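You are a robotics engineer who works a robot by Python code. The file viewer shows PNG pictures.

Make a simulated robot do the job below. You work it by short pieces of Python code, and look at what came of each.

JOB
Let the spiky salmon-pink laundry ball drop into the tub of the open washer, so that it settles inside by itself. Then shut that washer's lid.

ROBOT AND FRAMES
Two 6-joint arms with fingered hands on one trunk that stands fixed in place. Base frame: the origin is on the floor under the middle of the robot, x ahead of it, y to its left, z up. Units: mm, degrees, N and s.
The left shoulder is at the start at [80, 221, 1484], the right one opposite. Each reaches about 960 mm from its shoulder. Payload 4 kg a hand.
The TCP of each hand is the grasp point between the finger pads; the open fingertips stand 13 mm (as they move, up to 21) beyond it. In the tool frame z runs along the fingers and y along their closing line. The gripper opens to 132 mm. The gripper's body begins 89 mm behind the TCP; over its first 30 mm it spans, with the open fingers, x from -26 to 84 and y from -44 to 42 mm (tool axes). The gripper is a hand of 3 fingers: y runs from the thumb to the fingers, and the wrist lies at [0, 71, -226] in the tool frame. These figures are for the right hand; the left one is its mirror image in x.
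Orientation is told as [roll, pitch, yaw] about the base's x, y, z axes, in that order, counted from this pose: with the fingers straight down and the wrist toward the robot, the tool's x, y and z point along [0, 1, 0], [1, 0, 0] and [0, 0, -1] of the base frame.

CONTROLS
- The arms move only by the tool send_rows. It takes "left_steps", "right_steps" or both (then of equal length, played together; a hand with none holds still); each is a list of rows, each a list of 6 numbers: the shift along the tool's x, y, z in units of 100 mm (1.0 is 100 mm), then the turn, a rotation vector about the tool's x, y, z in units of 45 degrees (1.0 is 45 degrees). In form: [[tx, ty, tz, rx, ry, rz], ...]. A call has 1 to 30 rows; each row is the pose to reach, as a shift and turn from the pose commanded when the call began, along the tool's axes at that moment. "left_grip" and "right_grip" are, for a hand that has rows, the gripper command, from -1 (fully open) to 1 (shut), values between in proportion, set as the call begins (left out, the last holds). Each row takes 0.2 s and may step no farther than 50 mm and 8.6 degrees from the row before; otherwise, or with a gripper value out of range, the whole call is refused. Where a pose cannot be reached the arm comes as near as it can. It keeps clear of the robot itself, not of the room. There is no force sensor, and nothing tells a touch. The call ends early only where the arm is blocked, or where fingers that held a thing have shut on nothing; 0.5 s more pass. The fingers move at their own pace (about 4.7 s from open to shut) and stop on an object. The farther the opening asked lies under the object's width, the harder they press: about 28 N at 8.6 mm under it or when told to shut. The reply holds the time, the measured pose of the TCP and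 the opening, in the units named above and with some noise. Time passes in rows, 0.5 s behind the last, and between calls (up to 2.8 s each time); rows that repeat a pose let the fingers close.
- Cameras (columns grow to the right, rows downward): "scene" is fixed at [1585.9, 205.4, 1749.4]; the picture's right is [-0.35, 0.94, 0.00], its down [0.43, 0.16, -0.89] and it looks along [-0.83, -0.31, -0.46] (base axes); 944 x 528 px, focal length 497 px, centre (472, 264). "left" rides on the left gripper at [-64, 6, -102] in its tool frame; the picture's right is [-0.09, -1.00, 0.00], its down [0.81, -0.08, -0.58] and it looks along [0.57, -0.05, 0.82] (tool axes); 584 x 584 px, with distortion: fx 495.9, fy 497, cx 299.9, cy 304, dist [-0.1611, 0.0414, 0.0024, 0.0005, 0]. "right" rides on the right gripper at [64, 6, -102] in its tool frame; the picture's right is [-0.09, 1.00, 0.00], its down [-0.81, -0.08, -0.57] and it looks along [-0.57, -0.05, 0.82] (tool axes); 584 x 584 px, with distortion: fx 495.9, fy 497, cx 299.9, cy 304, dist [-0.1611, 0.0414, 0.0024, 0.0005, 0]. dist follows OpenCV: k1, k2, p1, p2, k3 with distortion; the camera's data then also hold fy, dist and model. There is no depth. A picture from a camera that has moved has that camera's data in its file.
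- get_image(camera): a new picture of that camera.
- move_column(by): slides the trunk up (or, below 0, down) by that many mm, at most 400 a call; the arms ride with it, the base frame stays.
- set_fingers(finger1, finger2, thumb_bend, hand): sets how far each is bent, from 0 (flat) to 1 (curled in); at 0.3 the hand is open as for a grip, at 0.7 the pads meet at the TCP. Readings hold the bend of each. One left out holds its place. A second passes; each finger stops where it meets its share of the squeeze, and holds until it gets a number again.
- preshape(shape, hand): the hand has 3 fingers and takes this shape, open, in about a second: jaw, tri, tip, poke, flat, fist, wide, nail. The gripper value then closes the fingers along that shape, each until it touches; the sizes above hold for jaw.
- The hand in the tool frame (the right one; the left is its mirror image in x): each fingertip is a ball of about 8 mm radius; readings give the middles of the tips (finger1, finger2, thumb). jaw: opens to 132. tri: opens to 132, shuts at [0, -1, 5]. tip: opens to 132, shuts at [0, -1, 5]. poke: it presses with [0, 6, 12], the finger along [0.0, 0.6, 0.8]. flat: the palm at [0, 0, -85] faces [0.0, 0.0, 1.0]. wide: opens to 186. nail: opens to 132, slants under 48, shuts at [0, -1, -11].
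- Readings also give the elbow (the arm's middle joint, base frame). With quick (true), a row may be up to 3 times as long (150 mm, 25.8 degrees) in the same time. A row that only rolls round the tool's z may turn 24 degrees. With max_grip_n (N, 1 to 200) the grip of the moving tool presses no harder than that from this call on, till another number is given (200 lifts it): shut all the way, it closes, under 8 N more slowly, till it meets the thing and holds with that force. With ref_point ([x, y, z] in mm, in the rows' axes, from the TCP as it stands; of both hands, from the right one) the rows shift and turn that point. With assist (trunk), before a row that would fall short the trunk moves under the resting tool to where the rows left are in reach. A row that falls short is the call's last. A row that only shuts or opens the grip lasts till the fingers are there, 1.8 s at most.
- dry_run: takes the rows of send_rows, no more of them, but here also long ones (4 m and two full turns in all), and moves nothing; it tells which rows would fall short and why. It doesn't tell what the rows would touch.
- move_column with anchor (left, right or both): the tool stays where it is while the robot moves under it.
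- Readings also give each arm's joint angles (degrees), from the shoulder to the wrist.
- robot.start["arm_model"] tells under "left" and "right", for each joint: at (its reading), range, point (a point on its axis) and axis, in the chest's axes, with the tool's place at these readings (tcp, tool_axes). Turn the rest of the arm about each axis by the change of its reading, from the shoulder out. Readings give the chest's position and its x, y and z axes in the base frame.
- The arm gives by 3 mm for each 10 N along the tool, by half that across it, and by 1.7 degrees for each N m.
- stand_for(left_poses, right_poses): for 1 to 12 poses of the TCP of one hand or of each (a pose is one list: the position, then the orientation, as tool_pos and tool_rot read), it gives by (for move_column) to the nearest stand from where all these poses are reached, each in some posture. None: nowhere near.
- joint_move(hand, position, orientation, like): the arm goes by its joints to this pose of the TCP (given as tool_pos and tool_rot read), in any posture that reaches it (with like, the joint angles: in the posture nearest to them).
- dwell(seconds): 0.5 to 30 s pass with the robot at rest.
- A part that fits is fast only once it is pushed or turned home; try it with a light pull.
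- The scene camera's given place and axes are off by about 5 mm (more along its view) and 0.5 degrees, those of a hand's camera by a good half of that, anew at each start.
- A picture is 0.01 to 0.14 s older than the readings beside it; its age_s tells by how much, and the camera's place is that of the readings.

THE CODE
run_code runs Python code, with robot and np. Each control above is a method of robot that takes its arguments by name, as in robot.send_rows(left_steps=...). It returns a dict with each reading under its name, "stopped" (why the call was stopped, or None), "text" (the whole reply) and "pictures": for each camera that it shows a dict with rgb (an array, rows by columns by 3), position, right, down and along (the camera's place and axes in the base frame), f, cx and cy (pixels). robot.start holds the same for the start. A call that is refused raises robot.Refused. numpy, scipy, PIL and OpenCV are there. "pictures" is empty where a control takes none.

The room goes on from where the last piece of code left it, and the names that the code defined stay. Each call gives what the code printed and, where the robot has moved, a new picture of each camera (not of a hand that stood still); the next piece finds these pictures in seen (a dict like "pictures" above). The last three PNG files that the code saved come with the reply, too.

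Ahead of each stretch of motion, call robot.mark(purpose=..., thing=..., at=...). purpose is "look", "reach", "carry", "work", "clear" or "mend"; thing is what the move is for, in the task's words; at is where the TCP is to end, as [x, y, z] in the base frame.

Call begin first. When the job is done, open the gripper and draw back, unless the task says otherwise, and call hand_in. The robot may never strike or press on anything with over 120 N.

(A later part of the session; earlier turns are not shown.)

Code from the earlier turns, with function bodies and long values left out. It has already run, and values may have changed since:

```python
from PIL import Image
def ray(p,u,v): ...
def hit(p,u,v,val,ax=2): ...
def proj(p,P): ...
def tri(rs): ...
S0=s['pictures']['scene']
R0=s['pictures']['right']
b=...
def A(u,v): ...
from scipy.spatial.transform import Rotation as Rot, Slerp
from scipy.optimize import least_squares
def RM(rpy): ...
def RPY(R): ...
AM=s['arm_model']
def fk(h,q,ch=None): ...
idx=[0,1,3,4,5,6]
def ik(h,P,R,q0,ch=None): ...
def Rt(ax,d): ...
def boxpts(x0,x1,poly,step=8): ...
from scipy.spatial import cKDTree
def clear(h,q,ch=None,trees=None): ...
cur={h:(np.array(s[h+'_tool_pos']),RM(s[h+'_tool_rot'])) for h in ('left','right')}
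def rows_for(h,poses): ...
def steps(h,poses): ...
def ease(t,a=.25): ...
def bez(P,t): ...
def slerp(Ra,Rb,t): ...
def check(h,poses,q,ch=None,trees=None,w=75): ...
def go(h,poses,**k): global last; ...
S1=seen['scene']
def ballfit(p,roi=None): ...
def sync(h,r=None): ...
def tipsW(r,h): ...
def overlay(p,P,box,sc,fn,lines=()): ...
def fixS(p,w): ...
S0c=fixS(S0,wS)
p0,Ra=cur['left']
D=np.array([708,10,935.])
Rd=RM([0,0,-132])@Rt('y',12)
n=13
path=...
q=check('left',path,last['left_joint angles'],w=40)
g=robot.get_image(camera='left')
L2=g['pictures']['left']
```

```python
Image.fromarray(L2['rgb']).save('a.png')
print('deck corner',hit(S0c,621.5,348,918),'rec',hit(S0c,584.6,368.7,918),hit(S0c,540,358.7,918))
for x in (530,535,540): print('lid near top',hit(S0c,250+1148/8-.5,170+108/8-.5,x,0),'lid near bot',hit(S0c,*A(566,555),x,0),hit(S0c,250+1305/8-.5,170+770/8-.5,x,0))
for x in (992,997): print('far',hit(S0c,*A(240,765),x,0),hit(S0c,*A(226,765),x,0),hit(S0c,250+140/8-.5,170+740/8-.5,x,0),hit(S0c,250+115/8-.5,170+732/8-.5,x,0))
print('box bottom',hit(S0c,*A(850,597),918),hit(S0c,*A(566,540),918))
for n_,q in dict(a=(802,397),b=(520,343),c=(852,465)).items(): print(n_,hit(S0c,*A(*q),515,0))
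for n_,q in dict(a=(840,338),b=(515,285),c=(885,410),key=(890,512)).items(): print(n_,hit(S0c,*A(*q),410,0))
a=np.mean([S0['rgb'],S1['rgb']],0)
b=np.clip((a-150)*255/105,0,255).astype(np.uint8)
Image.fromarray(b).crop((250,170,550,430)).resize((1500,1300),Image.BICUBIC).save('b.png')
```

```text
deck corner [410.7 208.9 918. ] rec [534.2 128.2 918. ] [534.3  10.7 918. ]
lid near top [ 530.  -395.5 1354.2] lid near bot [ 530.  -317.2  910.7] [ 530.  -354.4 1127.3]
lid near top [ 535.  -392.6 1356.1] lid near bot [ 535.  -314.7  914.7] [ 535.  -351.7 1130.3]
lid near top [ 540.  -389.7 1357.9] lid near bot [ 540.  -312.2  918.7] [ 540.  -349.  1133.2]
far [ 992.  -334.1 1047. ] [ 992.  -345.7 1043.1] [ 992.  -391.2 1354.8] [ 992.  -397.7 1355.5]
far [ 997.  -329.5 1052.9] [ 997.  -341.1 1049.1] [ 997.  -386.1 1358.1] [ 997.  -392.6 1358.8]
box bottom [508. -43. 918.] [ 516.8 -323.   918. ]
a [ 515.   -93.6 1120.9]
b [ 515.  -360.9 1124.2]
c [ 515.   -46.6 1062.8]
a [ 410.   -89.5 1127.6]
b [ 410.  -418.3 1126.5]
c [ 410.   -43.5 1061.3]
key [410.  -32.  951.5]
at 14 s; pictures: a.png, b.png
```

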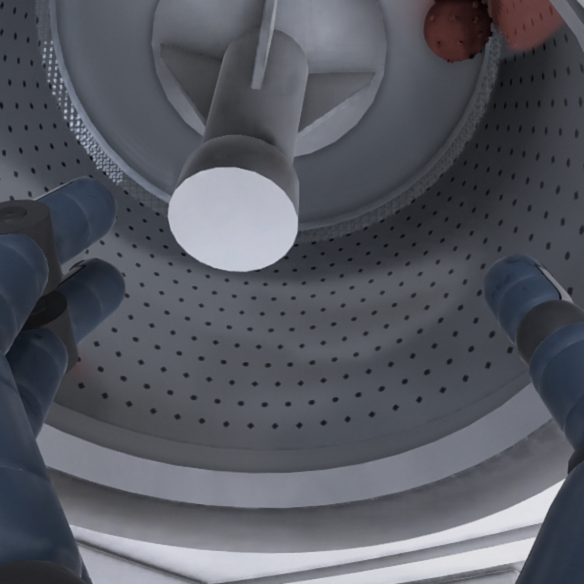

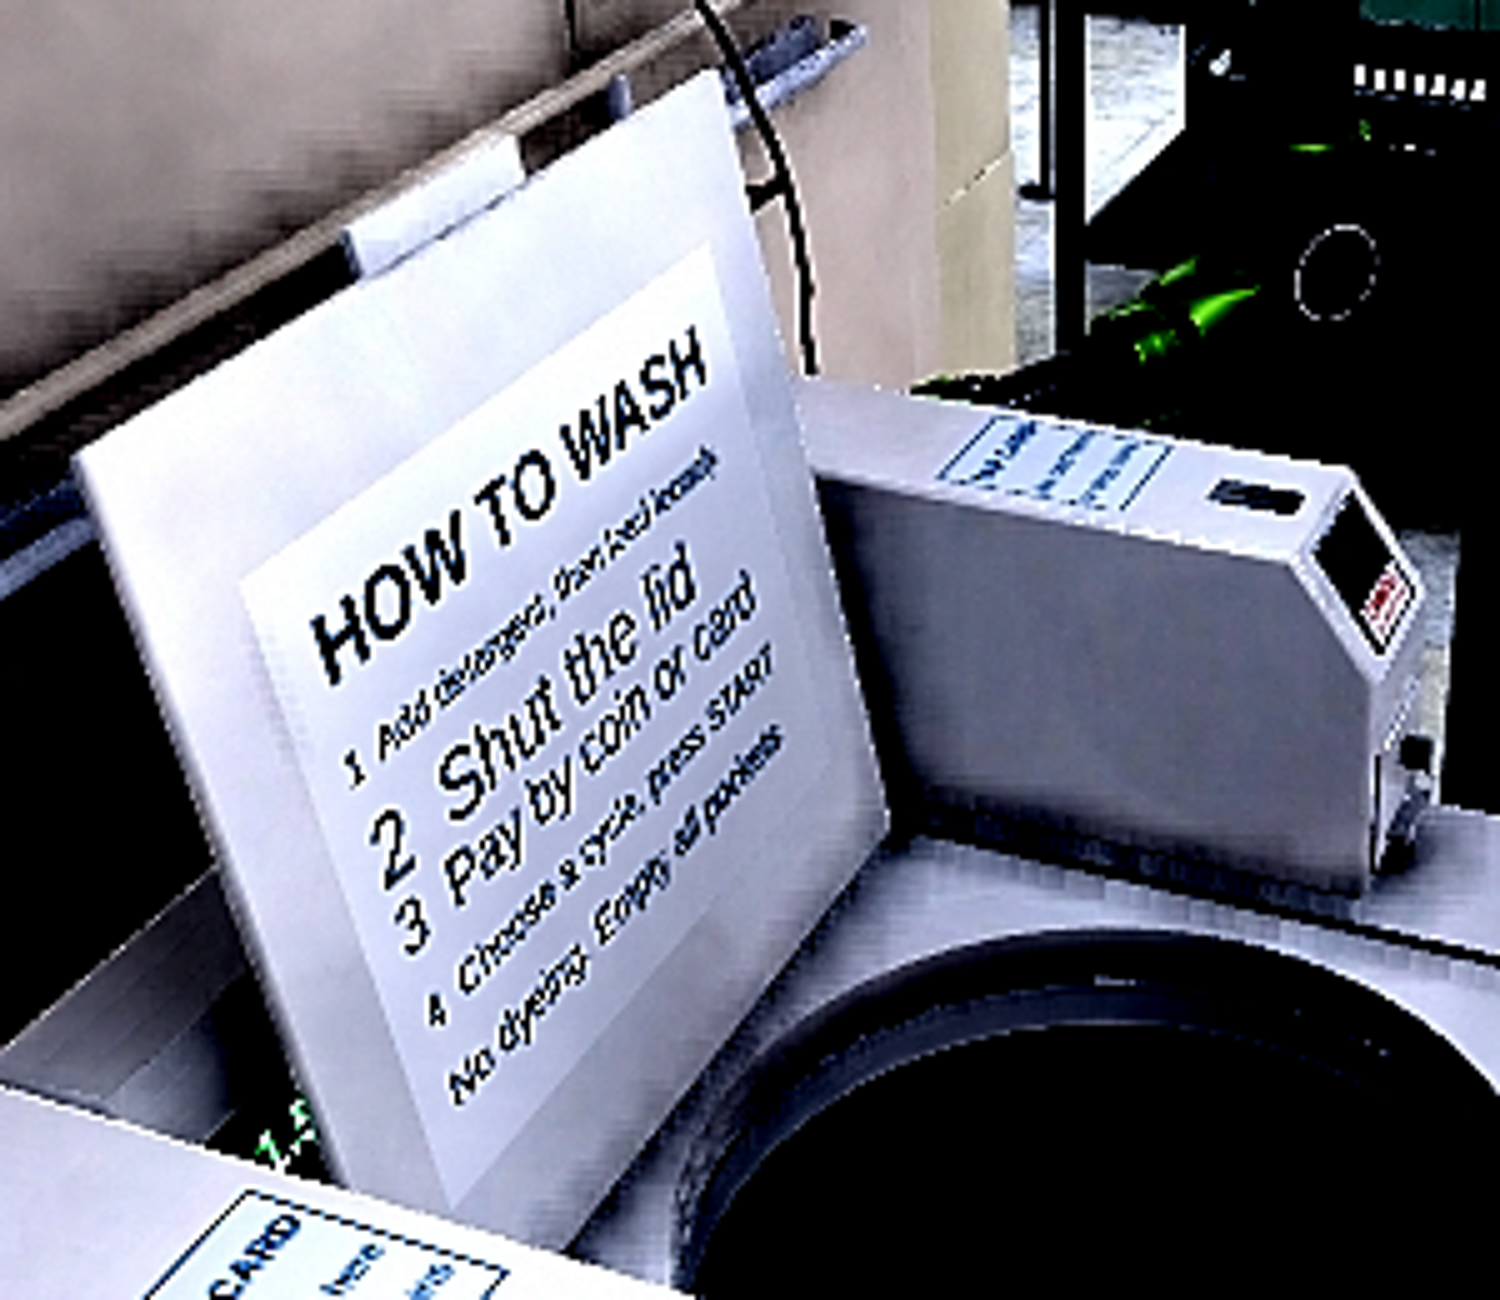

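```python
BOX=cKDTree(boxpts(408,517,[(-450,918),(-450,1128),(-90,1128),(-42,1063),(-25,990),(-25,918)]))
BODY=cKDTree(boxpts(407,1120,[(-455,600),(-455,918),(210,918),(210,600)],6))
H=np.array([-321.4,915.])
def lidR(th): # columns: radial, outer normal, +x
    c,s_=np.cos(np.radians(th)),np.sin(np.radians(th))
    return np.array([[0,c,s_],[0,-s_,c],[1,0,0.]]).T
def lidpose(th,x=558,r=412,nrm=-2,tilt=0,beta=0):
    L=lidR(th)
    return np.array([x,H[0],H[1]])+L[:,0]*r+L[:,1]*nrm, L@Rt('y',-beta)@Rt('x',tilt)
qr=last['right_joint angles']
for beta in (0,20):
  for t0 in (0,20):
    print('beta',beta,'tilt0',t0)
    q=np.array([45,0,0,130,-70,-80,0.])
    for th in (100,90,80,70,60,50,40,30,20,10,5):
        p,R=lidpose(th,tilt=np.interp(th,[10,60],[33,t0]),beta=beta)
        q,e=ik('right',p,R,q);print(th,p,q,round(e,1),fk('right',q)[2][5],fk('right',q)[2][3],clear('right',q))
print('outlet',hit(S0c,369,155,-700,1),'pipe',hit(S0c,415,176,-670,1),hit(S0c,372,187,-670,1))
for uv in [(385,162),(398,188),(408,213),(412,243)]: print([hit(S0c,*uv,y,1) for y in (-680,-640,-600)])
for uv in [(100,560),(160,400),(225,260),(255,200),(320,145)]: print([hit(R0,*uv,y,1) for y in (-680,-640,-600)])
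```

```text
beta 0 tilt0 0
100 [ 558.  -391.  1321.1] [ 43.6   4.1   0.  126.9  90.4 -80.7  48.4] 0.0 [ 332.4 -460.6 1308.7] [ 127.9 -265.6 1112.4] [122, 255]
90 [ 558.  -319.4 1327. ] [ 33.9  -0.1   0.  135.8  78.3 -78.9  46.8] 0.0 [ 332.4 -390.1 1326.9] [ 111.8 -241.6 1108.6] [132, 264]
80 [ 558.  -247.9 1320.4] [ 21.   -4.3   0.  141.6  63.4 -75.6  44.7] 0.0 [ 332.4 -317.5 1332.6] [  90.  -224.3 1106.8] [139, 275]
70 [ 558.  -178.6 1301.5] [  5.5  -7.8   0.  143.5  45.7 -70.5  43.6] 0.0 [ 332.4 -245.1 1325.6] [  67.9 -219.6 1106.9] [125, 285]
60 [ 558.  -113.7 1270.8] [-10.3  -9.6   0.  141.2  27.  -64.8  45.1] 0.0 [ 332.4 -175.  1306.1] [  55.9 -225.4 1107.5] [95, 286]
50 [ 558.   -55.  1229.3] [-19.4  -7.9   0.  136.5  18.6 -69.   43.7] 0.0 [ 342.  -128.8 1291.1] [  67.9 -225.4 1106.9] [64, 271]
40 [ 558.    -4.5 1178.3] [-26.9  -5.1   0.  129.8  11.3 -73.7  42.7] 0.0 [ 354.5  -81.9 1270.4] [  84.6 -218.9 1106.7] [50, 232]
30 [ 558.    36.4 1119.3] [-32.7  -1.7   0.  121.1   5.4 -78.3  41.9] 0.0 [ 369.7  -35.2 1243. ] [ 103.6 -206.2 1107.7] [53, 186]
20 [ 558.    66.4 1054. ] [-37.    2.4   0.  110.3   0.6 -82.2  41.3] 0.0 [ 387.4   10.4 1207.8] [ 123.9 -188.4 1110.6] [51, 134]
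10 [558.   84.7 984.6] [-40.    7.3   0.   96.9  -3.4 -84.9  41.2] 0.0 [ 407.3   53.  1164. ] [ 146.2 -166.1 1116.5] [51, 78]
5 [558.   89.2 948.9] [-42.    8.9   0.   89.3  -7.7 -82.3  42.7] 0.0 [ 407.3   73.2 1130.4] [ 151.8 -157.  1119.1] [50, 43]
beta 0 tilt0 20
100 [ 558.  -391.  1321.1] [ 47.1  13.6   0.  111.9 106.9 -98.3  43.1] 0.0 [ 370.2 -532.4 1296.1] [ 165.8 -312.3 1128.1] [92, 236]
90 [ 558.  -319.4 1327. ] [ 39.9   9.9   0.  123.2  96.8 -97.2  43.5] 0.0 [ 370.2 -463.  1326.9] [ 158.9 -286.1 1120.8] [103, 239]
80 [ 558.  -247.9 1320.4] [ 30.2   6.3   0.  131.9  84.1 -96.3  42.9] 0.0 [ 370.2 -389.3 1345.2] [ 149.1 -260.6 1115.2] [111, 243]
70 [ 558.  -178.6 1301.5] [ 17.8   2.9   0.  137.5  68.6 -94.8  41.3] 0.0 [ 370.2 -313.6 1350.5] [ 134.9 -238.1 1111.1] [115, 248]
60 [ 558.  -113.7 1270.8] [  3.4  -0.1   0.  139.2  51.2 -91.7  39.5] 0.0 [ 370.2 -238.1 1342.5] [ 118.3 -223.1 1108.6] [114, 254]
50 [ 558.   -55.  1229.3] [ -9.4  -0.5   0.  136.3  36.6 -90.8  38.5] 0.0 [ 376.9 -171.5 1326.9] [ 114.8 -215.2 1108.3] [81, 253]
40 [ 558.    -4.5 1178.3] [-20.5   0.    0.  130.2  23.6 -89.6  38.3] 0.0 [ 384.  -107.4 1300.8] [ 116.6 -207.5 1108.7] [54, 247]
30 [ 558.    36.4 1119.3] [-29.1   1.6   0.  121.4  12.8 -88.4  38.8] 0.0 [ 391.4  -47.6 1264.5] [ 123.  -197.3 1109.8] [54, 198]
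20 [ 558.    66.4 1054. ] [-35.5   4.    0.  110.3   3.9 -86.9  39.7] 0.0 [ 399.2    6.4 1218.6] [ 132.9 -183.7 1112.2] [51, 140]
10 [558.   84.7 984.6] [-40.    7.3   0.   96.9  -3.4 -84.9  41.2] 0.0 [ 407.3   53.  1164. ] [ 146.2 -166.1 1116.5] [51, 78]
5 [558.   89.2 948.9] [-42.    8.9   0.   89.3  -7.7 -82.3  42.7] 0.0 [ 407.3   73.2 1130.4] [ 151.8 -157.  1119.1] [50, 43]
beta 20 tilt0 0
100 [ 558.  -391.  1321.1] [ 43.7  15.    0.  128.7  82.5 -95.   74.3] 0.0 [ 346.  -474.  1384.7] [ 177.6 -313.2 1131.4] [123, 238]
90 [ 558.  -319.4 1327. ] [ 32.6  11.8   0.  138.8  69.  -95.8  74.9] 0.0 [ 346.  -390.1 1404.1] [ 176.9 -282.2 1124.5] [123, 234]
80 [ 558.  -247.9 1320.4] [ 17.5   8.5   0.  145.3  51.3 -96.1  73.4] 0.0 [ 346.  -304.2 1408.6] [ 169.5 -248.7 1118.4] [124, 236]
70 [ 558.  -178.6 1301.5] [ -0.4   5.2   0.  146.9  30.7 -94.2  70.7] 0.0 [ 346.  -218.7 1398.1] [ 152.3 -220.3 1113.6] [129, 246]
60 [ 558.  -113.7 1270.8] [-17.6   2.6   0.  143.2  10.8 -89.9  69.5] 0.0 [ 346.  -136.4 1372.9] [ 133.5 -204.1 1110.8] [127, 255]
50 [ 558.   -55.  1229.3] [-26.9   3.    0.  136.7   4.  -90.2  67.4] 0.0 [ 355.   -81.3 1347.7] [ 132.3 -194.7 1111.2] [99, 252]
40 [ 558.    -4.5 1178.3] [-33.9   4.3   0.  128.   -0.9 -90.6  66. ] 0.0 [ 366.7  -28.6 1315.2] [ 135.9 -183.9 1112.6] [87, 245]
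30 [ 558.    36.4 1119.3] [-38.8   6.5   0.  117.4  -4.3 -90.8  65. ] 0.0 [ 381.    20.6 1275.2] [ 143.6 -170.4 1115.5] [88, 203]
20 [ 558.    66.4 1054. ] [-42.1   9.6   0.  104.9  -6.6 -90.6  64.5] 0.0 [ 397.6   65.2 1227.7] [ 155.  -153.9 1120.3] [80, 146]
10 [558.   84.7 984.6] [-44.   13.7   0.   90.1  -8.1 -89.5  64.5] 0.0 [ 416.4  103.7 1172.9] [ 171.1 -133.5 1128.3] [73, 83]
5 [558.   89.2 948.9] [-45.8  15.6   0.   81.  -12.  -86.2  66.2] 0.0 [ 416.4  124.6 1134.9] [ 176.6 -122.2 1132.8] [72, 45]
beta 20 tilt0 20
100 [ 558.  -391.  1321.1] [  47.    21.     0.   113.3  102.7 -104.2   68. ] 0.0 [ 381.5 -543.5 1359.3] [ 196.7 -345.2 1147.4] [102, 236]
90 [ 558.  -319.4 1327. ] [  38.8   18.     0.   125.4   92.4 -104.1   70.4] 0.0 [ 381.5 -463.  1391.1] [ 199.3 -316.2 1138.9] [103, 228]
80 [ 558.  -247.9 1320.4] [  27.6   15.2    0.   134.6   78.6 -105.    71.2] 0.0 [ 381.5 -378.2 1408.5] [ 200.3 -283.3 1131.8] [100, 222]
70 [ 558.  -178.6 1301.5] [  13.3   12.3    0.   140.1   61.2 -105.9   69.8] 0.0 [ 381.5 -291.6 1410.9] [ 194.5 -247.6 1125.4] [100, 222]
60 [ 558.  -113.7 1270.8] [  -2.8    9.4    0.   140.9   41.5 -104.8   66.7] 0.0 [ 381.5 -206.  1398.2] [ 179.3 -216.  1119.9] [105, 229]
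50 [ 558.   -55.  1229.3] [ -16.2    8.1    0.   136.4   26.6 -103.2   63.9] 0.0 [ 387.8 -131.7 1374.4] [ 167.6 -195.7 1117.8] [104, 236]
40 [ 558.    -4.5 1178.3] [ -26.8    7.8    0.   128.6   14.4 -100.4   62.5] 0.0 [ 394.4  -61.9 1339.1] [ 159.8 -180.9 1117.3] [87, 234]
30 [ 558.    36.4 1119.3] [-34.7   8.6   0.  118.1   5.  -97.2  62.3] 0.0 [ 401.4    1.8 1293. ] [ 157.8 -167.4 1118.6] [79, 214]
20 [ 558.    66.4 1054. ] [-40.3  10.5   0.  105.3  -2.3 -93.6  63. ] 0.0 [ 408.7   57.5 1237.2] [ 161.6 -152.4 1122. ] [74, 151]
10 [558.   84.7 984.6] [-44.   13.7   0.   90.1  -8.1 -89.5  64.5] 0.0 [ 416.4  103.7 1172.9] [ 171.1 -133.5 1128.3] [73, 83]
5 [558.   89.2 948.9] [-45.8  15.6   0.   81.  -12.  -86.2  66.2] 0.0 [ 416.4  124.6 1134.9] [ 176.6 -122.2 1132.8] [72, 45]
outlet [ 144.9 -700.  1299.1] pipe [-128.3 -670.  1148.6] [ 192.9 -670.  1204.6]
[array([  77.3, -680. , 1258.9]), array([ 145.2, -640. , 1281. ]), array([ 213.2, -600. , 1303.1])]
[array([  -2.6, -680. , 1137.6]), array([  68.9, -640. , 1165.2]), array([ 140.5, -600. , 1192.7])]
[array([ -69.5, -680. , 1011.8]), array([   5.1, -640. , 1045. ]), array([  79.7, -600. , 1078.2])]
[array([ -88.1, -680. ,  871.1]), array([ -12.7, -640. ,  910.6]), array([  62.7, -600. ,  950.2])]
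[array([ 110.8, -680. ,  739.8]), array([ 132.3, -640. ,  760.3]), array([ 153.8, -600. ,  780.8])]
[array([ 121.3, -680. ,  583.6]), array([ 141.5, -640. ,  623.6]), array([ 161.7, -600. ,  663.7])]
[array([ 151.4, -680. ,  330.1]), array([ 167.8, -640. ,  401.8]), array([ 184.2, -600. ,  473.6])]
[array([ 176.7, -680. ,  134.6]), array([ 189.9, -640. ,  230.8]), array([ 203.2, -600. ,  327. ])]
[array([ 294.3, -680. , -135. ]), array([ 292.9, -640. ,   -5.1]), array([ 291.4, -600. ,  124.9])]
at 14 s; pictures: none, as the robot has not moved
```

```python
sync('left');p0,Ra=cur['left']
E=np.array([470,420,970.]);Re=RM([0,0,-122])@Rt('y',20)
n=15
pathL=[(bez([p0,p0+[-15,10,95],E+[70,-150,45],E],float(ease(i/n,.22))),slerp(Ra,Re,float(ease(i/n,.4)))) for i in range(1,n+1)]
print(steps('left',pathL).max(0));q=check('left',pathL,last['left_joint angles'],w=57)
```

```text
[52.6  1.5]
[709.3  12.9 937. ] [  12.1   -0.5 -132.2] [-22.5  36.1   0.   52.6 -36.1 -67.6 -97.5] 0.0 [66, 79] [136, 2]
[706.6  15.8 947.3] [  12.3   -0.5 -131.9] [-22.4  34.9   0.   56.4 -35.6 -69.6 -98.8] 0.0 [71, 89] [134, 12]
[699.4  25.  962.3] [  12.7   -0.4 -131.4] [ -21.9   32.4    0.    63.   -34.7  -72.7 -101.2] 0.0 [80, 104] [127, 27]
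[685.8  44.5 978.1] [  13.2   -0.3 -130.8] [ -20.6   28.6    0.    71.8  -33.7  -76.1 -104.3] 0.0 [91, 119] [118, 43]
[668.   71.6 990.1] [  13.8   -0.3 -129.9] [ -18.5   24.2    0.    80.8  -32.6  -78.7 -107.4] 0.0 [108, 131] [112, 55]
[646.8 104.9 998.4] [  14.7   -0.2 -128.9] [ -15.7   19.4    0.    89.3  -31.3  -80.3 -110.4] 0.0 [131, 139] [116, 63]
[ 623.1  143.1 1003.1] [  15.5   -0.1 -127.7] [ -12.    14.3    0.    97.2  -29.7  -80.9 -113.4] 0.0 [160, 143] [131, 67]
[ 597.8  185.1 1004.6] [  16.4   -0.  -126.6] [  -7.3    9.3    0.   104.   -27.4  -80.2 -116.7] 0.0 [194, 144] [157, 68]
[ 571.8  229.4 1003.1] [  17.3   -0.  -125.4] [  -1.4    4.6    0.   109.5  -24.4  -78.4 -120.5] 0.0 [228, 146] [193, 67]
[545.8 275.  999.1] [  18.1    0.  -124.4] [   5.5    0.4    0.   113.5  -20.6  -75.6 -125.1] 0.0 [261, 156] [236, 66]
[520.6 320.5 992.7] [  18.8    0.  -123.5] [  13.4   -2.8    0.   115.7  -15.8  -72.3 -130.8] 0.0 [293, 173] [281, 83]
[497.6 364.1 984.3] [  19.3    0.  -122.9] [  21.5   -4.7    0.   116.2  -10.4  -69.  -137.3] 0.0 [321, 195] [324, 109]
[481.5 396.  976.7] [  19.7    0.  -122.4] [  27.6   -5.4    0.   115.5   -6.1  -66.7 -142.6] 0.0 [337, 214] [356, 133]
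[472.8 414.1 971.7] [  19.9    0.  -122.1] [  31.1   -5.4    0.   114.6   -3.6  -65.5 -145.7] 0.0 [344, 226] [374, 148]
[470. 420. 970.] [  20.    0. -122.] [  32.2   -5.4    0.   114.3   -2.8  -65.1 -146.7] 0.0 [346, 230] [380, 153]
at 14 s; pictures: none, as the robot has not moved
```

```python
n=17
pathL=[(bez([p0,p0+[-15,10,95],E+[70,-150,45],E],float(ease(i/n,.22))),slerp(Ra,Re,float(ease(i/n,.4)))) for i in range(1,n+1)]
print(steps('left',pathL).max(0))
robot.mark(purpose='clear',thing='tub of the open washer',at=[float(v) for v in E])
go('left',pathL,left_grip=-1)
```

```text
[46.4  1.3]
time_s: 18.1
left_tool_pos: [468.1, 421.0, 970.2]
left_tool_rot: [19.8, 0.0, -121.7]
left_gripper_width: 131.7
left_shape: jaw
left_bend: [0.3, 0.3, 0.3]
left_fingertips: [[-12.0, 74.9, 4.5], [12.5, 74.2, 5.2], [-0.4, -75.3, 4.7]]
left_joint angles: [32.1, -5.6, 0.0, 114.6, -3.0, -65.2, -146.5]
left_elbow: [83.5, 222.8, 1108.4]
right_tool_pos: [276.9, -424.7, 802.2]
right_tool_rot: [0.0, 0.1, 0.0]
right_gripper_width: 131.7
right_shape: jaw
right_bend: [0.3, 0.3, 0.3]
right_fingertips: [[12.3, 74.1, 4.9], [-12.0, 74.3, 4.5], [0.1, -75.2, 4.1]]
right_joint angles: [37.1, -5.7, 0.0, 88.8, -25.3, -114.6, -41.2]
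right_elbow: [80.1, -221.8, 1108.0]
left joints allow a turn about the tool's z of: [20.0, -80.0]
trunk travel left (down, up): [-737.0, 103.0]
chest position: [2.3, -0.2, 1484.1]
chest axes: [[1.0, 0.0, -0.0013], [0.0, 1.0, 0.0], [0.0013, 0.0, 1.0]]
commanded [470. 420. 970.] [  20.    0. -122.]
at 18 s; pictures: scene, left
```

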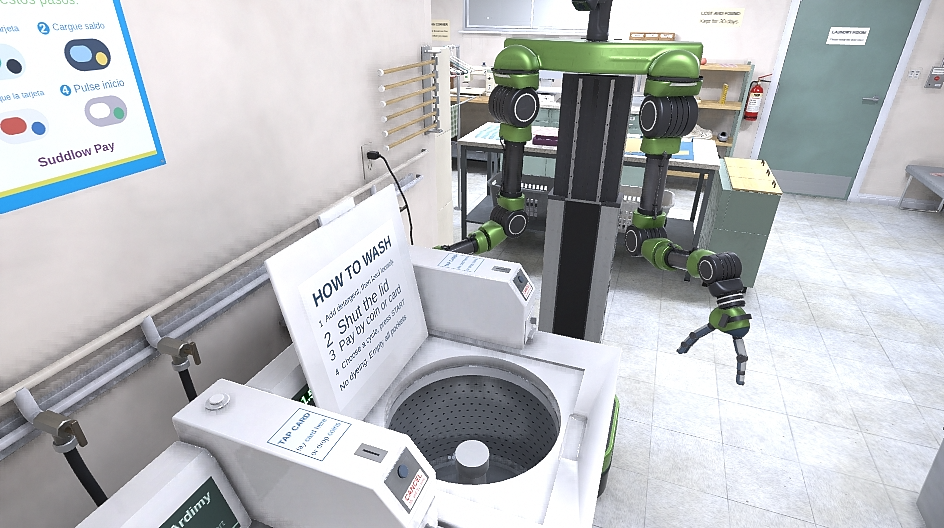

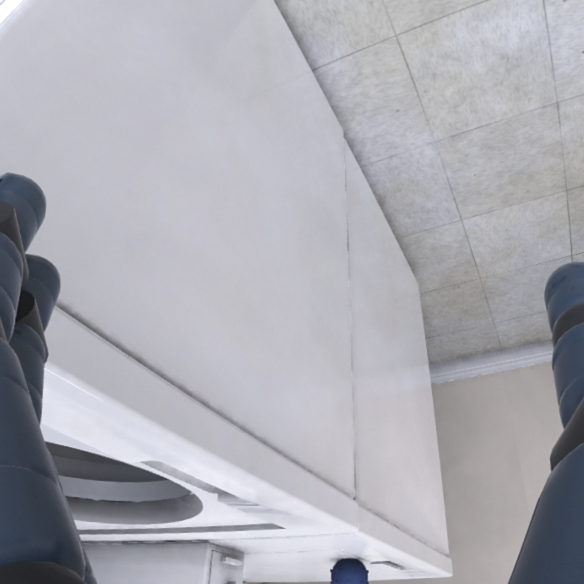

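```python
sync('left');sync('right');qr=np.array(last['right_joint angles'])
pg,Rl=lidpose(100,beta=20);ppre=pg-Rl[:,2]*70
q1,e=ik('right',ppre,Rl,[45,10,0,130,85,-95,70]);print(ppre,q1,e)
q0,e=ik('right',*cur['right'],qr);print(q0,e)
def handpts(p,R,w):
    return [p+R@np.array(t) for t in ([12,w,5],[-12,w,5],[0,-w,5],[12,max(w-8,38),-45],[-12,max(w-8,38),-45],[0,-max(w-8,38),-45])]
qa=q0+np.array([5,-12,0,15,12,4,20]);qb=q1+np.array([-2,-12,0,0,-50,-3,-45])
n=24
Q=[bez([q0,qa,qb,q1],float(ease(i/n,.2))) for i in range(1,n+1)]
pathR=[fk('right',q)[:2] for q in Q];pathR=[(p,Rot.from_matrix(R).as_matrix()) for p,R in pathR]
print(steps('right',pathR).max(0))
for q,(p,R) in zip(Q,pathR):
    pts=fk('right',q)[2]
    print(p,q,pts[5],pts[3],clear('right',q),[round(T_.query(handpts(p,R,75))[0].min()-10) for T_ in (BOX,BODY)])
```

```text
[ 492.2 -395.1 1344.7] [  52.2   13.7    0.   137.1   90.6 -100.1   81.1] 7.320100571989508e-13
[  37.4   -5.6    0.    88.6  -25.5 -114.6  -41.5] 5.437612771321141e-13
[45.7  9.3]
[ 276.5 -424.4  802.2] [  37.5   -5.8    0.    88.9  -25.3 -114.5  -41.2] [ 346.8 -424.4 1028. ] [  80.8 -220.8 1106.7] [-7, 57] [86, 45]
[ 275.8 -423.8  802.7] [  37.7   -6.3    0.    89.6  -24.6 -114.3  -40.1] [ 343.3 -423.5 1029.2] [  78.  -218.6 1106.7] [-3, 60] [86, 46]
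[ 276.1 -423.6  804.2] [  38.1   -7.1    0.    90.9  -23.4 -114.   -38.3] [ 338.2 -422.6 1032.4] [  73.8 -215.3 1106.8] [2, 65] [84, 45]
[ 279.8 -424.8  808.3] [  38.7   -8.     0.    92.9  -21.4 -113.4  -35.5] [ 332.4 -422.5 1038.8] [  69.3 -211.5 1107. ] [8, 74] [78, 41]
[ 289.1 -428.8  816.8] [  39.5   -8.9    0.    95.6  -18.4 -112.8  -31.4] [ 327.  -423.9 1050.1] [  65.3 -208.  1107.2] [13, 85] [65, 32]
[ 304.  -436.   830.3] [  40.4   -9.3    0.    98.7  -14.6 -112.   -26.6] [ 323.3 -427.2 1065.8] [  63.2 -205.8 1107.4] [17, 77] [45, 18]
[ 322.9 -445.5  848.5] [  41.3   -9.4    0.   101.9  -10.2 -111.2  -21.3] [ 321.  -431.9 1084.6] [  63.1 -205.2 1107.4] [19, 64] [25, 3]
[ 344.3 -456.7  871.7] [  42.3   -9.1    0.   105.2   -5.4 -110.4  -15.6] [ 319.5 -437.6 1106. ] [  64.8 -206.3 1107.3] [21, 57] [15, 13]
[ 367.1 -468.7  899.7] [  43.2   -8.5    0.   108.5   -0.1 -109.5   -9.6] [ 318.4 -443.7 1129.7] [  68.  -208.8 1107.1] [20, 64] [20, 35]
[ 390.1 -480.6  932.2] [  44.1   -7.5    0.   111.9    5.7 -108.7   -3.2] [ 317.2 -449.9 1155. ] [  72.5 -212.8 1106.9] [0, 78] [35, 48]
[ 412.1 -491.3  968.7] [  45.    -6.4    0.   115.2   11.8 -107.8    3.5] [ 315.6 -455.7 1181.5] [  78.1 -218.1 1106.7] [-19, 96] [17, 16]
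[ 432.6 -500.  1008.2] [  45.9   -5.     0.   118.5   18.3 -106.9   10.4] [ 313.3 -460.8 1208.5] [  84.6 -224.7 1106.7] [-12, 122] [-5, 27]
[ 450.7 -505.6 1049.8] [  46.8   -3.4    0.   121.6   25.1 -106.1   17.6] [ 310.3 -465.  1235.6] [  91.7 -232.4 1107. ] [-15, 154] [-6, 69]
[ 466.3 -507.5 1092.3] [  47.6   -1.6    0.   124.6   32.2 -105.2   24.9] [ 306.6 -468.3 1262.1] [  99.3 -241.1 1107.7] [-13, 189] [-8, 115]
[ 479.2 -505.2 1134.7] [  48.4    0.3    0.   127.3   39.5 -104.4   32.3] [ 302.3 -470.6 1287.6] [ 107.3 -250.6 1108.8] [16, 224] [-3, 162]
[ 489.3 -498.5 1175.7] [  49.2    2.3    0.   129.8   47.  -103.6   39.8] [ 297.7 -472.  1311.7] [ 115.4 -260.8 1110.5] [50, 260] [1, 211]
[ 496.5 -487.4 1214.4] [  49.9    4.3    0.   132.    54.6 -102.9   47.3] [ 293.1 -472.9 1334. ] [ 123.5 -271.4 1112.6] [85, 268] [48, 258]
[ 500.9 -472.1 1250. ] [  50.5    6.4    0.   133.9   62.4 -102.2   54.8] [ 288.7 -473.4 1354.3] [ 131.4 -282.2 1115.3] [117, 264] [92, 302]
[ 502.4 -453.4 1281.9] [  51.1    8.5    0.   135.4   70.2 -101.5   62.3] [ 284.9 -473.9 1372.3] [ 139.2 -293.1 1118.4] [146, 260] [133, 343]
[ 501.1 -433.5 1307.8] [  51.6   10.4    0.   136.3   77.6 -100.9   69.1] [ 282.2 -474.7 1387.1] [ 146.2 -303.1 1121.7] [162, 256] [167, 371]
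[ 498.2 -416.9 1325.4] [  51.9   11.9    0.   136.8   83.3 -100.5   74.4] [ 280.8 -475.9 1397.2] [ 151.4 -310.7 1124.5] [162, 254] [174, 381]
[ 495.2 -404.8 1336.6] [  52.1   12.9    0.   137.    87.4 -100.3   78.2] [ 280.3 -477.  1403.6] [ 155.  -315.9 1126.6] [161, 252] [178, 387]
[ 493.  -397.6 1342.7] [  52.2   13.5    0.   137.1   89.8 -100.1   80.4] [ 280.2 -477.9 1407.1] [ 157.  -319.  1127.9] [160, 251] [181, 390]
[ 492.2 -395.1 1344.7] [  52.2   13.7    0.   137.1   90.6 -100.1   81.1] [ 280.2 -478.2 1408.3] [ 157.7 -320.  1128.3] [160, 251] [182, 391]
at 18 s; pictures: none, as the robot has not moved
```

```python
def sdbox(P,lo,hi):
    d=np.maximum(np.array(lo)-P,P-np.array(hi));return np.linalg.norm(np.maximum(d,0),axis=-1)+np.minimum(d.max(-1),0)
def spheres(q,w):
    p,R,pts=fk('right',q)
    C=[pts[5],pts[6],p+R@[0,0,-110],p+R@[75,6,-112]]+handpts(p,R,w)
    return p,R,np.array(C),np.array([66,48,48,24]+[12]*6)
ts=np.linspace(0,1,21)
rg=np.array(AM['right']['range'])
def ctrl(x):
    cs=[]
    for k in range(3):
        c=np.zeros(7);c[idx]=x[6*k:6*k+6];cs.append(c)
    return [q0]+cs+[q1]
def cost(x):
    C_=ctrl(x);res=[];prev=None
    for t in ts:
        q=bez(C_,t);p,R,C,r=spheres(q,np.interp(t,[0,.5],[75,45]))
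        d=sdbox(C,[405,-460,0],[1100,210,1130])-r
        want=np.full(len(r),45.);want[0]=min(45,-10+250*t)
        res+=list(4*np.maximum(want-d,0))+list(4*np.maximum(-570-(C[:,1]-r),0))+list(4*np.maximum(150-(C[:,0]-r),0))
        res+=list(20*np.maximum(q-rg[:,1]+min(3,30*t),0)[idx])+list(20*np.maximum(rg[:,0]+min(3,30*t)-q,0)[idx])
        if prev is not None: res+=list(p-prev[0])+list(300*Rot.from_matrix(prev[1].T@R).as_rotvec())+list(2.5*(q-prev[2]))
        prev=(p,R,q)
    return np.array(res)
x0=np.concatenate([(q0+(q1-q0)*f+np.array([0,-15,0,5,-25,0,0]))[idx] for f in (.25,.5,.75)])
r=least_squares(cost,x0,max_nfev=40);print(r.cost)
CQ=ctrl(r.x);n=22
Q=[bez(CQ,float(ease(i/n,.18))) for i in range(1,n+1)]
pathR=[fk('right',q)[:2] for q in Q];pathR=[(p,Rot.from_matrix(R).as_matrix()) for p,R in pathR]
print(steps('right',pathR).max(0))
for i,q in enumerate(Q):
    p,R,C,r_=spheres(q,np.interp(i,[0,11],[75,45]));pts=fk('right',q)[2]
    print(p,q,pts[5],pts[3],np.round(sdbox(C,[405,-460,0],[1100,210,1130])-r_))
d=robot.dry_run(right_steps=rows_for('right',pathR));print(d['text'])
```

```text
37202.80153851278
[46.7 10.3]
[ 276.1 -426.   804.8] [  38.    -6.2    0.    89.8  -25.  -114.4  -41.2] [ 343.6 -425.8 1031.4] [  78.9 -219.3 1106.7] [ -5.  58.  82.  99.  42.  42. 192.  50.  51. 184.]
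[ 274.6 -430.   813.5] [  39.7   -7.7    0.    93.3  -23.7 -113.8  -40.6] [ 331.  -428.7 1043.1] [  71.  -212.6 1106.9] [  8.  67.  89. 104.  45.  47. 190.  56.  58. 185.]
[ 274.4 -437.1  830.1] [  42.6   -9.9    0.    98.8  -21.3 -113.   -39.8] [ 312.1 -433.3 1063.5] [  60.8 -202.4 1107.7] [ 27.  82.  98. 108.  48.  51. 186.  63.  66. 186.]
[ 278.  -448.3  857.2] [  46.3  -12.2    0.   105.8  -17.6 -112.   -38.7] [ 289.3 -438.9 1093.2] [  51.8 -190.4 1109. ] [ 50.  97. 106. 111.  48.  54. 177.  68.  73. 182.]
[ 286.4 -462.5  892.1] [  50.1  -13.7    0.   112.8  -13.  -111.3  -37.4] [ 268.1 -444.5 1127.1] [  47.5 -181.  1110.3] [ 71. 110. 110. 110.  45.  57. 162.  70.  78. 173.]
[ 298.  -477.6  930.2] [  53.3  -14.3    0.   118.8   -7.9 -110.9  -35.6] [ 250.9 -449.4 1160.2] [  47.6 -176.2 1110.8] [ 91. 118. 110. 105.  44.  63. 143.  69.  83. 160.]
[ 311.9 -492.5  970.7] [  56.1  -14.     0.   124.    -2.4 -110.7  -33. ] [ 237.4 -453.5 1191.7] [  50.7 -176.1 1110.5] [113. 122. 106.  97.  47.  70. 122.  69.  86. 143.]
[ 327.2 -506.1 1012.7] [  58.2  -13.1    0.   128.3    3.6 -110.8  -29.3] [ 227.2 -456.9 1221.2] [  55.7 -180.2 1109.7] [134. 125. 100.  87.  53.  77. 101.  68.  89. 125.]
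[ 343.5 -517.2 1055. ] [  59.7  -11.5    0.   131.8    9.9 -111.   -24.5] [ 220.2 -459.8 1248.4] [  61.8 -188.2 1108.6] [153. 129.  92.  75.  60.  84.  82.  68.  90. 106.]
[ 360.2 -525.1 1096.7] [  60.7   -9.6    0.   134.7   16.7 -111.4  -18.3] [ 216.2 -462.2 1273.3] [  68.7 -199.2 1107.5] [171. 134.  84.  72.  67.  89.  64.  71.  92.  87.]
[ 377.2 -528.9 1136.4] [  61.1   -7.2    0.   136.9   23.8 -111.7  -10.8] [ 215.  -464.2 1295.9] [  76.2 -212.4 1106.8] [186. 141.  81.  84.  84. 100.  49.  86. 101.  68.]
[ 394.1 -528.3 1173.2] [  61.    -4.7    0.   138.5   31.1 -112.    -2. ] [ 216.5 -466.  1316.3] [  84.4 -227.1 1106.8] [199. 149.  85. 107. 107. 115.  38. 107. 115.  54.]
[ 410.8 -523.2 1205.9] [  60.5   -2.     0.   139.6   38.7 -112.2    7.8] [ 220.5 -467.5 1334.6] [  93.1 -242.5 1107.5] [210. 158.  94. 136. 131. 133.  42. 130. 130.  59.]
[ 427.2 -513.5 1234.1] [  59.5    0.7    0.   140.2   46.4 -112.2   18.6] [ 226.6 -468.8 1351. ] [ 102.6 -257.8 1109.2] [218. 167. 106. 166. 151. 147.  62. 150. 144.  79.]
[ 442.8 -499.4 1257.8] [  58.3    3.4    0.   140.4   54.2 -111.8   30. ] [ 234.5 -469.9 1365.5] [ 112.6 -272.2 1111.6] [225. 177. 122. 195. 166. 155.  86. 167. 155. 105.]
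[ 457.2 -481.3 1277.5] [  56.9    6.     0.   140.3   62.  -110.9   41.6] [ 243.6 -470.8 1378.2] [ 122.9 -285.4 1114.7] [230. 188. 138. 222. 175. 160. 112. 180. 163. 130.]
[ 469.8 -460.  1294.3] [  55.4    8.4    0.   139.8   69.6 -109.4   53.1] [ 253.5 -471.8 1389. ] [ 133.2 -296.8 1118.2] [234. 199. 154. 245. 180. 161. 136. 191. 171. 154.]
[ 479.9 -437.  1309.8] [  54.1   10.5    0.   139.1   77.  -107.3   63.9] [ 263.4 -473.  1397.7] [ 142.8 -306.3 1121.9] [237. 210. 171. 264. 185. 164. 159. 200. 178. 177.]
[ 486.5 -416.9 1323.8] [  53.1   12.1    0.   138.3   83.2 -104.6   72.4] [ 271.6 -474.6 1403.6] [ 150.3 -313.2 1124.9] [239. 219. 185. 279. 192. 169. 180. 209. 187. 197.]
[ 490.  -403.9 1334.9] [  52.5   13.     0.   137.6   87.4 -102.3   77.6] [ 276.7 -476.3 1406.6] [ 154.8 -317.2 1126.9] [239. 225. 196. 289. 198. 176. 195. 216. 194. 212.]
[ 491.7 -397.2 1342.1] [  52.3   13.5    0.   137.2   89.9 -100.6   80.3] [ 279.4 -477.7 1407.9] [ 157.1 -319.3 1128. ] [239. 229. 202. 295. 203. 180. 205. 221. 198. 221.]
[ 492.2 -395.1 1344.7] [  52.2   13.7    0.   137.1   90.6 -100.1   81.1] [ 280.2 -478.2 1408.3] [ 157.7 -320.  1128.3] [240. 230. 204. 297. 204. 182. 209. 222. 200. 224.]
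every row is in reach
right fingertips at the last pose, as now bent (base frame): [[500.0, -469.0, 1342.0], [492.0, -465.0, 1320.0], [495.0, -320.0, 1357.0]]
at 18 s; pictures: scene
```

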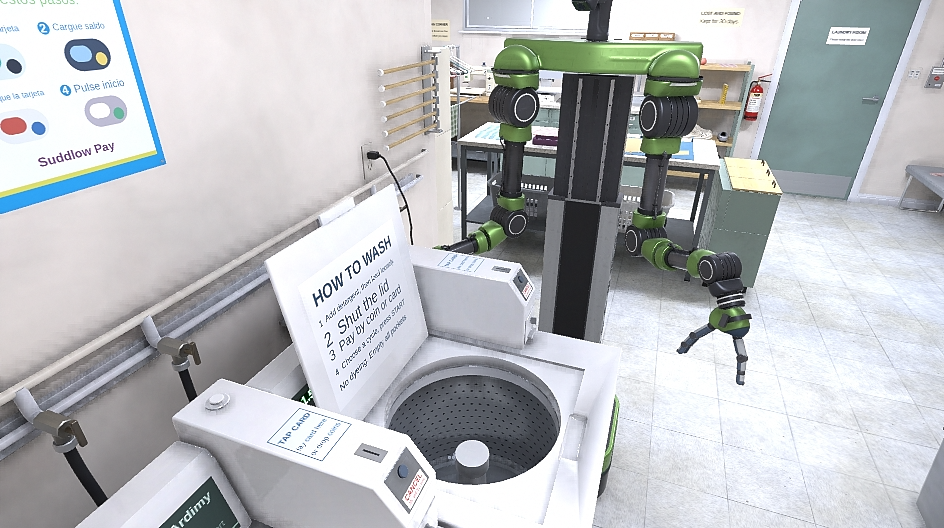

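```python
for n_,uv in dict(clip1=(148,320),clip2=(22,395),clip0=(373,187),tap1=(183,352),tap1tip=(197,355),tap2=(55,428),tap2tip=(80,420),tap0tip=(407,207),hose1=(192,398)).items():
    print(n_,[hit(S0c,*uv,y,1) for y in (-680,-640,-600,-560)])
for uv in [(62,300),(230,255),(340,240),(450,265),(520,350),(555,415)]: print(uv,[hit(R0,*uv,y,1) for y in (-680,-640,-600,-560)])
im=Image.fromarray(S0['rgb'])
im.crop((0,260,300,528)).resize((1200,1072),Image.BICUBIC).save('a.png')
im.crop((350,130,470,270)).resize((960,1120),Image.BICUBIC).save('b.png')
```

```text
clip1 [array([1038.2, -680. , 1195.6]), array([1062.9, -640. , 1220.6]), array([1087.6, -600. , 1245.5]), array([1112.3, -560. , 1270.4])]
clip2 [array([1265.3, -680. , 1194.6]), array([1279.8, -640. , 1219.6]), array([1294.2, -600. , 1244.6]), array([1308.7, -560. , 1269.6])]
clip0 [array([ 170.7, -680. , 1196.4]), array([ 234.5, -640. , 1221.3]), array([ 298.2, -600. , 1246.2]), array([ 362. , -560. , 1271.1])]
tap1 [array([ 991., -680., 1083.]), array([1017.8, -640. , 1113. ]), array([1044.6, -600. , 1143. ]), array([1071.4, -560. , 1173. ])]
tap1tip [array([ 962.5, -680. , 1054.2]), array([ 990.6, -640. , 1085.5]), array([1018.7, -600. , 1116.8]), array([1046.8, -560. , 1148.1])]
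tap2 [array([1247.6, -680. , 1105.6]), array([1262.8, -640. , 1134.6]), array([1278.1, -600. , 1163.6]), array([1293.3, -560. , 1192.6])]
tap2tip [array([1210.7, -680. , 1089.6]), array([1227.6, -640. , 1119.3]), array([1244.5, -600. , 1149.1]), array([1261.4, -560. , 1178.8])]
tap0tip [array([ -64.3, -680. , 1039.2]), array([  10.1, -640. , 1071.2]), array([  84.4, -600. , 1103.2]), array([ 158.7, -560. , 1135.2])]
hose1 [array([1004.7, -680. ,  964.2]), array([1030.9, -640. ,  999.6]), array([1057.1, -600. , 1034.9]), array([1083.3, -560. , 1070.3])]
(62, 300) [array([ -57.5, -680. ,  395. ]), array([ -14.9, -640. ,  458.6]), array([  27.6, -600. ,  522.3]), array([  70.2, -560. ,  585.9])]
(230, 255) [array([ 156.7, -680. ,  317.5]), array([ 172.4, -640. ,  390.8]), array([ 188.2, -600. ,  464.1]), array([ 204. , -560. ,  537.5])]
(340, 240) [array([ 307. , -680. ,  301.1]), array([ 304. , -640. ,  376.4]), array([ 300.9, -600. ,  451.8]), array([ 297.9, -560. ,  527.2])]
(450, 265) [array([ 436.5, -680. ,  387.1]), array([ 417.3, -640. ,  451.7]), array([ 398. , -600. ,  516.3]), array([ 378.8, -560. ,  581. ])]
(520, 350) [array([ 464.9, -680. ,  550.5]), array([ 442.1, -640. ,  594.7]), array([ 419.3, -600. ,  638.9]), array([ 396.5, -560. ,  683. ])]
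(555, 415) [array([ 465.9, -680. ,  634.4]), array([ 443. , -640. ,  668.1]), array([ 420. , -600. ,  701.7]), array([ 397.1, -560. ,  735.4])]
at 18 s; pictures: a.png, b.png
```

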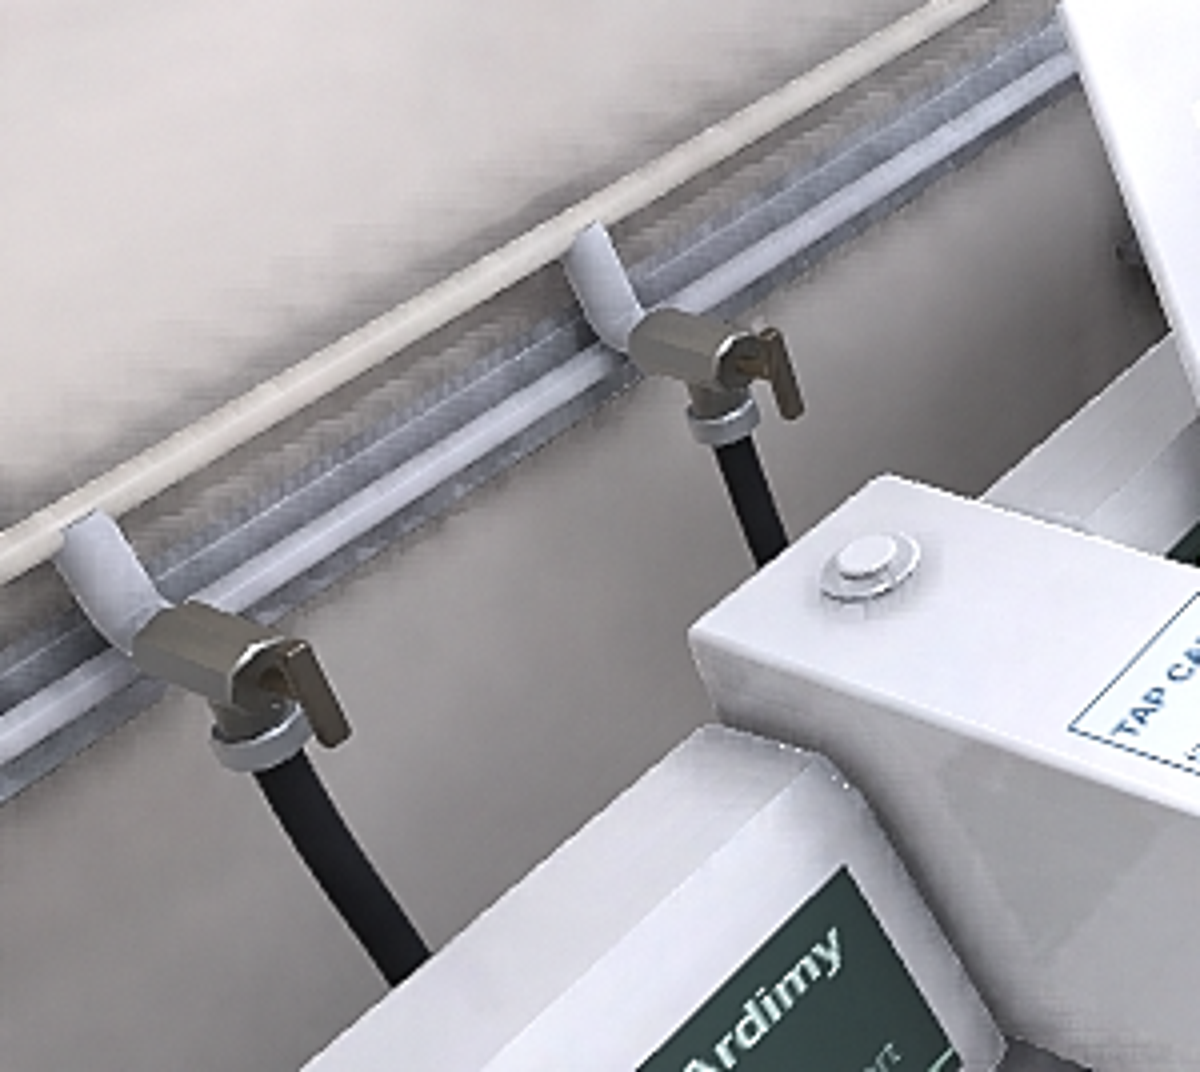

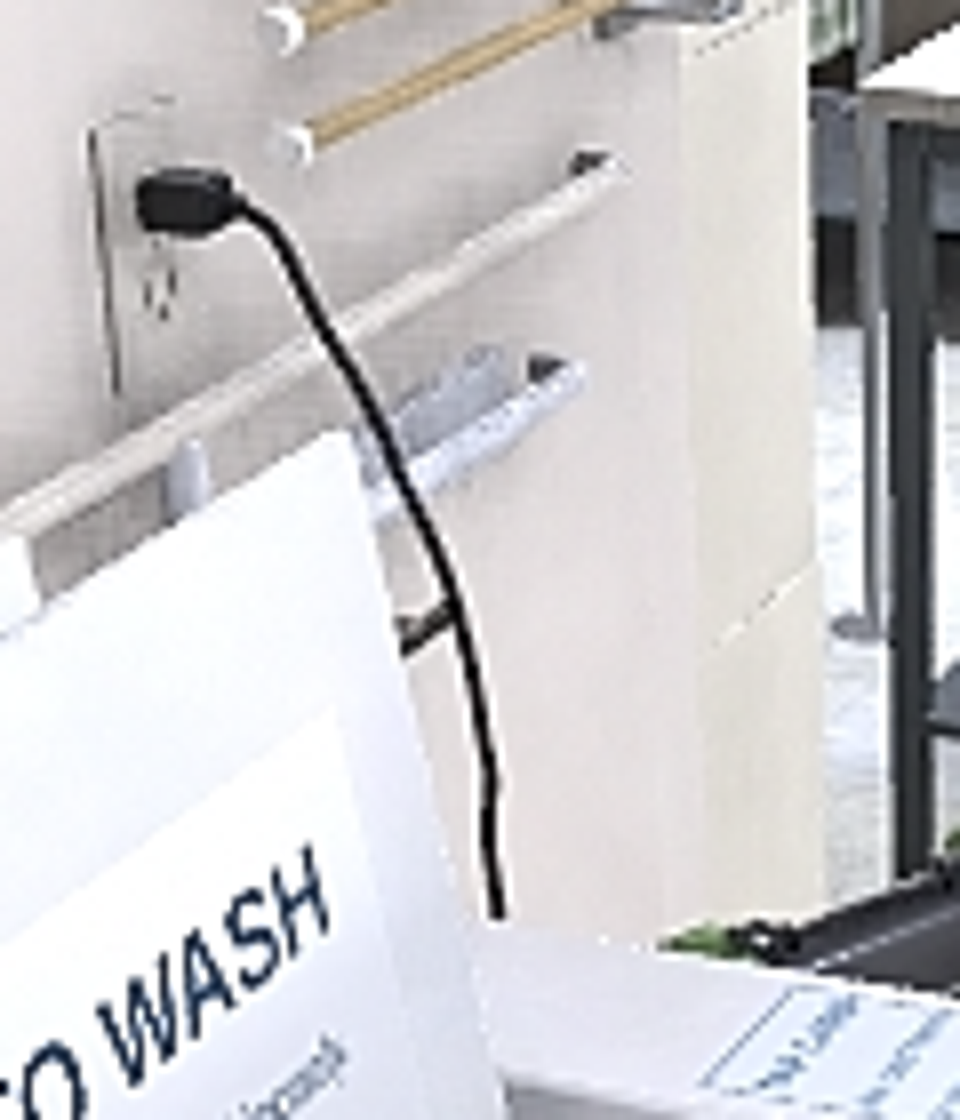

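```python
def cost(x):
    C_=ctrl(x);res=[];prev=None
    for t in ts:
        q=bez(C_,t);p,R,C,r=spheres(q,np.interp(t,[0,.5],[75,45]))
        d=sdbox(C,[405,-460,0],[1100,210,1135])-r
        want=np.full(len(r),40.);want[0]=min(40,-10+250*t)
        d2=sdbox(C,[-500,-900,0],[1500,-545,1200])-r
        d3=sdbox(C,[535,-410,900],[1000,-310,1360])-r
        res+=list(4*np.maximum(want-d,0))+list(4*np.maximum(50-d2,0))+list(4*np.maximum(25-d3,0))+list(4*np.maximum(140-(C[:,0]-r),0))
        res+=list(30*np.maximum(q-rg[:,1]+min(3,30*t),0)[idx])+list(30*np.maximum(rg[:,0]+min(3,30*t)-q,0)[idx])
        if prev is not None: res+=list(p-prev[0])+list(300*Rot.from_matrix(prev[1].T@R).as_rotvec())+list(2.5*(q-prev[2]))
        prev=(p,R,q)
    return np.array(res)
r=least_squares(cost,r.x,max_nfev=40);print(r.cost)
CQ=ctrl(r.x)
def resample(fn,n,a=.18,ang=5.6):
    tt=np.linspace(0,1,300);ps=[fn(t) for t in tt]
    L=np.r_[0,np.cumsum([(np.linalg.norm(b[0]-a_[0])**4+(ang*np.degrees(Rot.from_matrix(a_[1].T@b[1]).magnitude()))**4)**.25 for a_,b in zip(ps,ps[1:])])]
    return [float(np.interp(float(ease(i/n,a))*L[-1],L,tt)) for i in range(1,n+1)]
tt=resample(lambda t:fk('right',bez(CQ,t))[:2],24)
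Q=[bez(CQ,t) for t in tt]
pathR=[fk('right',q)[:2] for q in Q];pathR=[(p,Rot.from_matrix(R).as_matrix()) for p,R in pathR]
print(steps('right',pathR).max(0))
for i,q in enumerate(Q):
    p,R,C,r_=spheres(q,np.interp(i,[0,11],[75,45]));pts=fk('right',q)[2]
    print(p,q,pts[5],pts[3],np.round(sdbox(C,[405,-460,0],[1100,210,1130])-r_).min(),np.round(sdbox(C,[-500,-900,0],[1500,-545,1200])-r_).min())
d=robot.dry_run(right_steps=rows_for('right',pathR));print(d['text'])
```

```text
54608.73581001626
[50.   9.8]
[ 277.9 -425.1  804.5] [  37.4   -6.1    0.    89.7  -25.2 -114.3  -40.8] [ 345.7 -423.3 1031. ] [  79.  -219.4 1106.7] -7.0 56.0
[ 280.  -426.4  813.3] [  37.7   -7.9    0.    93.4  -24.2 -113.6  -39.5] [ 337.4 -419.2 1042.5] [  70.  -212.4 1106.9] 2.0 60.0
[ 280.6 -429.4  834.4] [  39.1  -11.1    0.   100.5  -23.  -112.4  -39.2] [ 319.2 -414.3 1067.2] [  53.9 -199.  1108.3] 20.0 65.0
[ 277.5 -434.4  872.1] [  42.2  -15.1    0.   110.6  -21.5 -111.3  -42.3] [ 290.8 -410.8 1107. ] [  35.7 -180.  1111.6] 48.0 68.0
[ 274.7 -440.3  921.4] [  46.5  -18.4    0.   121.3  -19.2 -110.7  -47.7] [ 259.4 -409.1 1155.3] [  24.2 -161.1 1115.7] 56.0 70.0
[ 278.2 -446.7  970.9] [  50.8  -19.9    0.   130.   -15.3 -110.6  -51.8] [ 233.9 -408.2 1200. ] [  22.5 -149.4 1118.1] 58.0 68.0
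[ 290.1 -453.9 1017.2] [  54.3  -19.8    0.   136.4   -9.8 -110.9  -53.1] [ 216.  -408.7 1237.1] [  27.5 -146.7 1117.9] 52.0 64.0
[ 308.4 -461.8 1059.2] [  56.8  -18.4    0.   140.6   -3.2 -111.3  -51.2] [ 205.3 -411.  1265.8] [  35.7 -151.9 1115.7] 39.0 59.0
[ 330.1 -469.2 1098.1] [  58.5  -16.2    0.   143.1    4.2 -111.7  -46.8] [ 200.  -415.2 1288. ] [  45.2 -162.7 1112.9] 25.0 51.0
[ 352.9 -475.5 1134.9] [  59.5  -13.5    0.   144.5   11.9 -112.   -40.4] [ 198.9 -421.1 1305.8] [  55.2 -177.3 1110.1] 38.0 43.0
[ 375.4 -480.1 1169.8] [  59.9  -10.4    0.   145.    20.  -112.2  -32.4] [ 200.9 -428.3 1320.7] [  65.5 -194.3 1107.9] 34.0 37.0
[ 396.6 -482.7 1202.5] [  59.9   -7.2    0.   144.8   28.3 -112.3  -23.2] [ 205.5 -436.6 1333.9] [  76.2 -212.7 1106.8] 23.0 47.0
[ 416.  -483.2 1232.3] [  59.6   -3.9    0.   144.2   36.5 -112.2  -13. ] [ 212.2 -445.2 1345.8] [  87.1 -231.5 1106.9] 48.0 58.0
[ 433.5 -481.3 1258.4] [  59.1   -0.6    0.   143.2   44.6 -112.    -2.2] [ 220.4 -453.8 1356.9] [  98.2 -249.7 1108.2] 75.0 71.0
[ 448.9 -477.1 1280.4] [  58.3    2.5    0.   142.1   52.4 -111.5    8.9] [ 229.6 -461.7 1367.3] [ 109.2 -266.7 1110.6] 101.0 86.0
[ 462.3 -470.5 1298.4] [  57.4    5.3    0.   140.9   59.8 -110.8   20.1] [ 239.3 -468.7 1377. ] [ 120.  -282.  1113.8] 123.0 102.0
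[ 473.5 -461.5 1312.6] [  56.4    7.9    0.   139.7   66.7 -109.9   31.2] [ 249.1 -474.5 1385.9] [ 130.2 -295.1 1117.5] 143.0 118.0
[ 482.5 -450.3 1323.6] [  55.4   10.1    0.   138.5   73.  -108.8   42.1] [ 258.6 -478.9 1393.8] [ 139.5 -306.  1121.2] 161.0 129.0
[ 489.1 -437.2 1332. ] [  54.4   12.     0.   137.6   78.7 -107.3   52.8] [ 267.3 -481.8 1400.6] [ 147.7 -314.4 1124.8] 176.0 134.0
[ 492.9 -422.9 1338.1] [  53.5   13.3    0.   136.9   83.8 -105.4   63. ] [ 274.5 -482.9 1405.7] [ 154.1 -319.9 1127.5] 189.0 140.0
[ 494.  -410.5 1341.8] [  52.8   13.9    0.   136.7   87.3 -103.5   71.2] [ 278.7 -482.2 1408.2] [ 157.5 -322.  1128.8] 187.0 145.0
[ 493.5 -401.7 1343.7] [  52.4   14.     0.   136.8   89.4 -101.7   76.8] [ 280.3 -480.5 1408.8] [ 158.4 -321.8 1129. ] 184.0 149.0
[ 492.6 -396.7 1344.5] [  52.3   13.8    0.   137.    90.4 -100.5   80.1] [ 280.4 -478.9 1408.5] [ 158.1 -320.6 1128.5] 183.0 152.0
[ 492.2 -395.1 1344.7] [  52.2   13.7    0.   137.1   90.6 -100.1   81.1] [ 280.2 -478.2 1408.3] [ 157.7 -320.  1128.3] 182.0 152.0
every row is in reach
right fingertips at the last pose, as now bent (base frame): [[500.0, -469.0, 1342.0], [492.0, -465.0, 1320.0], [495.0, -320.0, 1357.0]]
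at 18 s; pictures: scene
```

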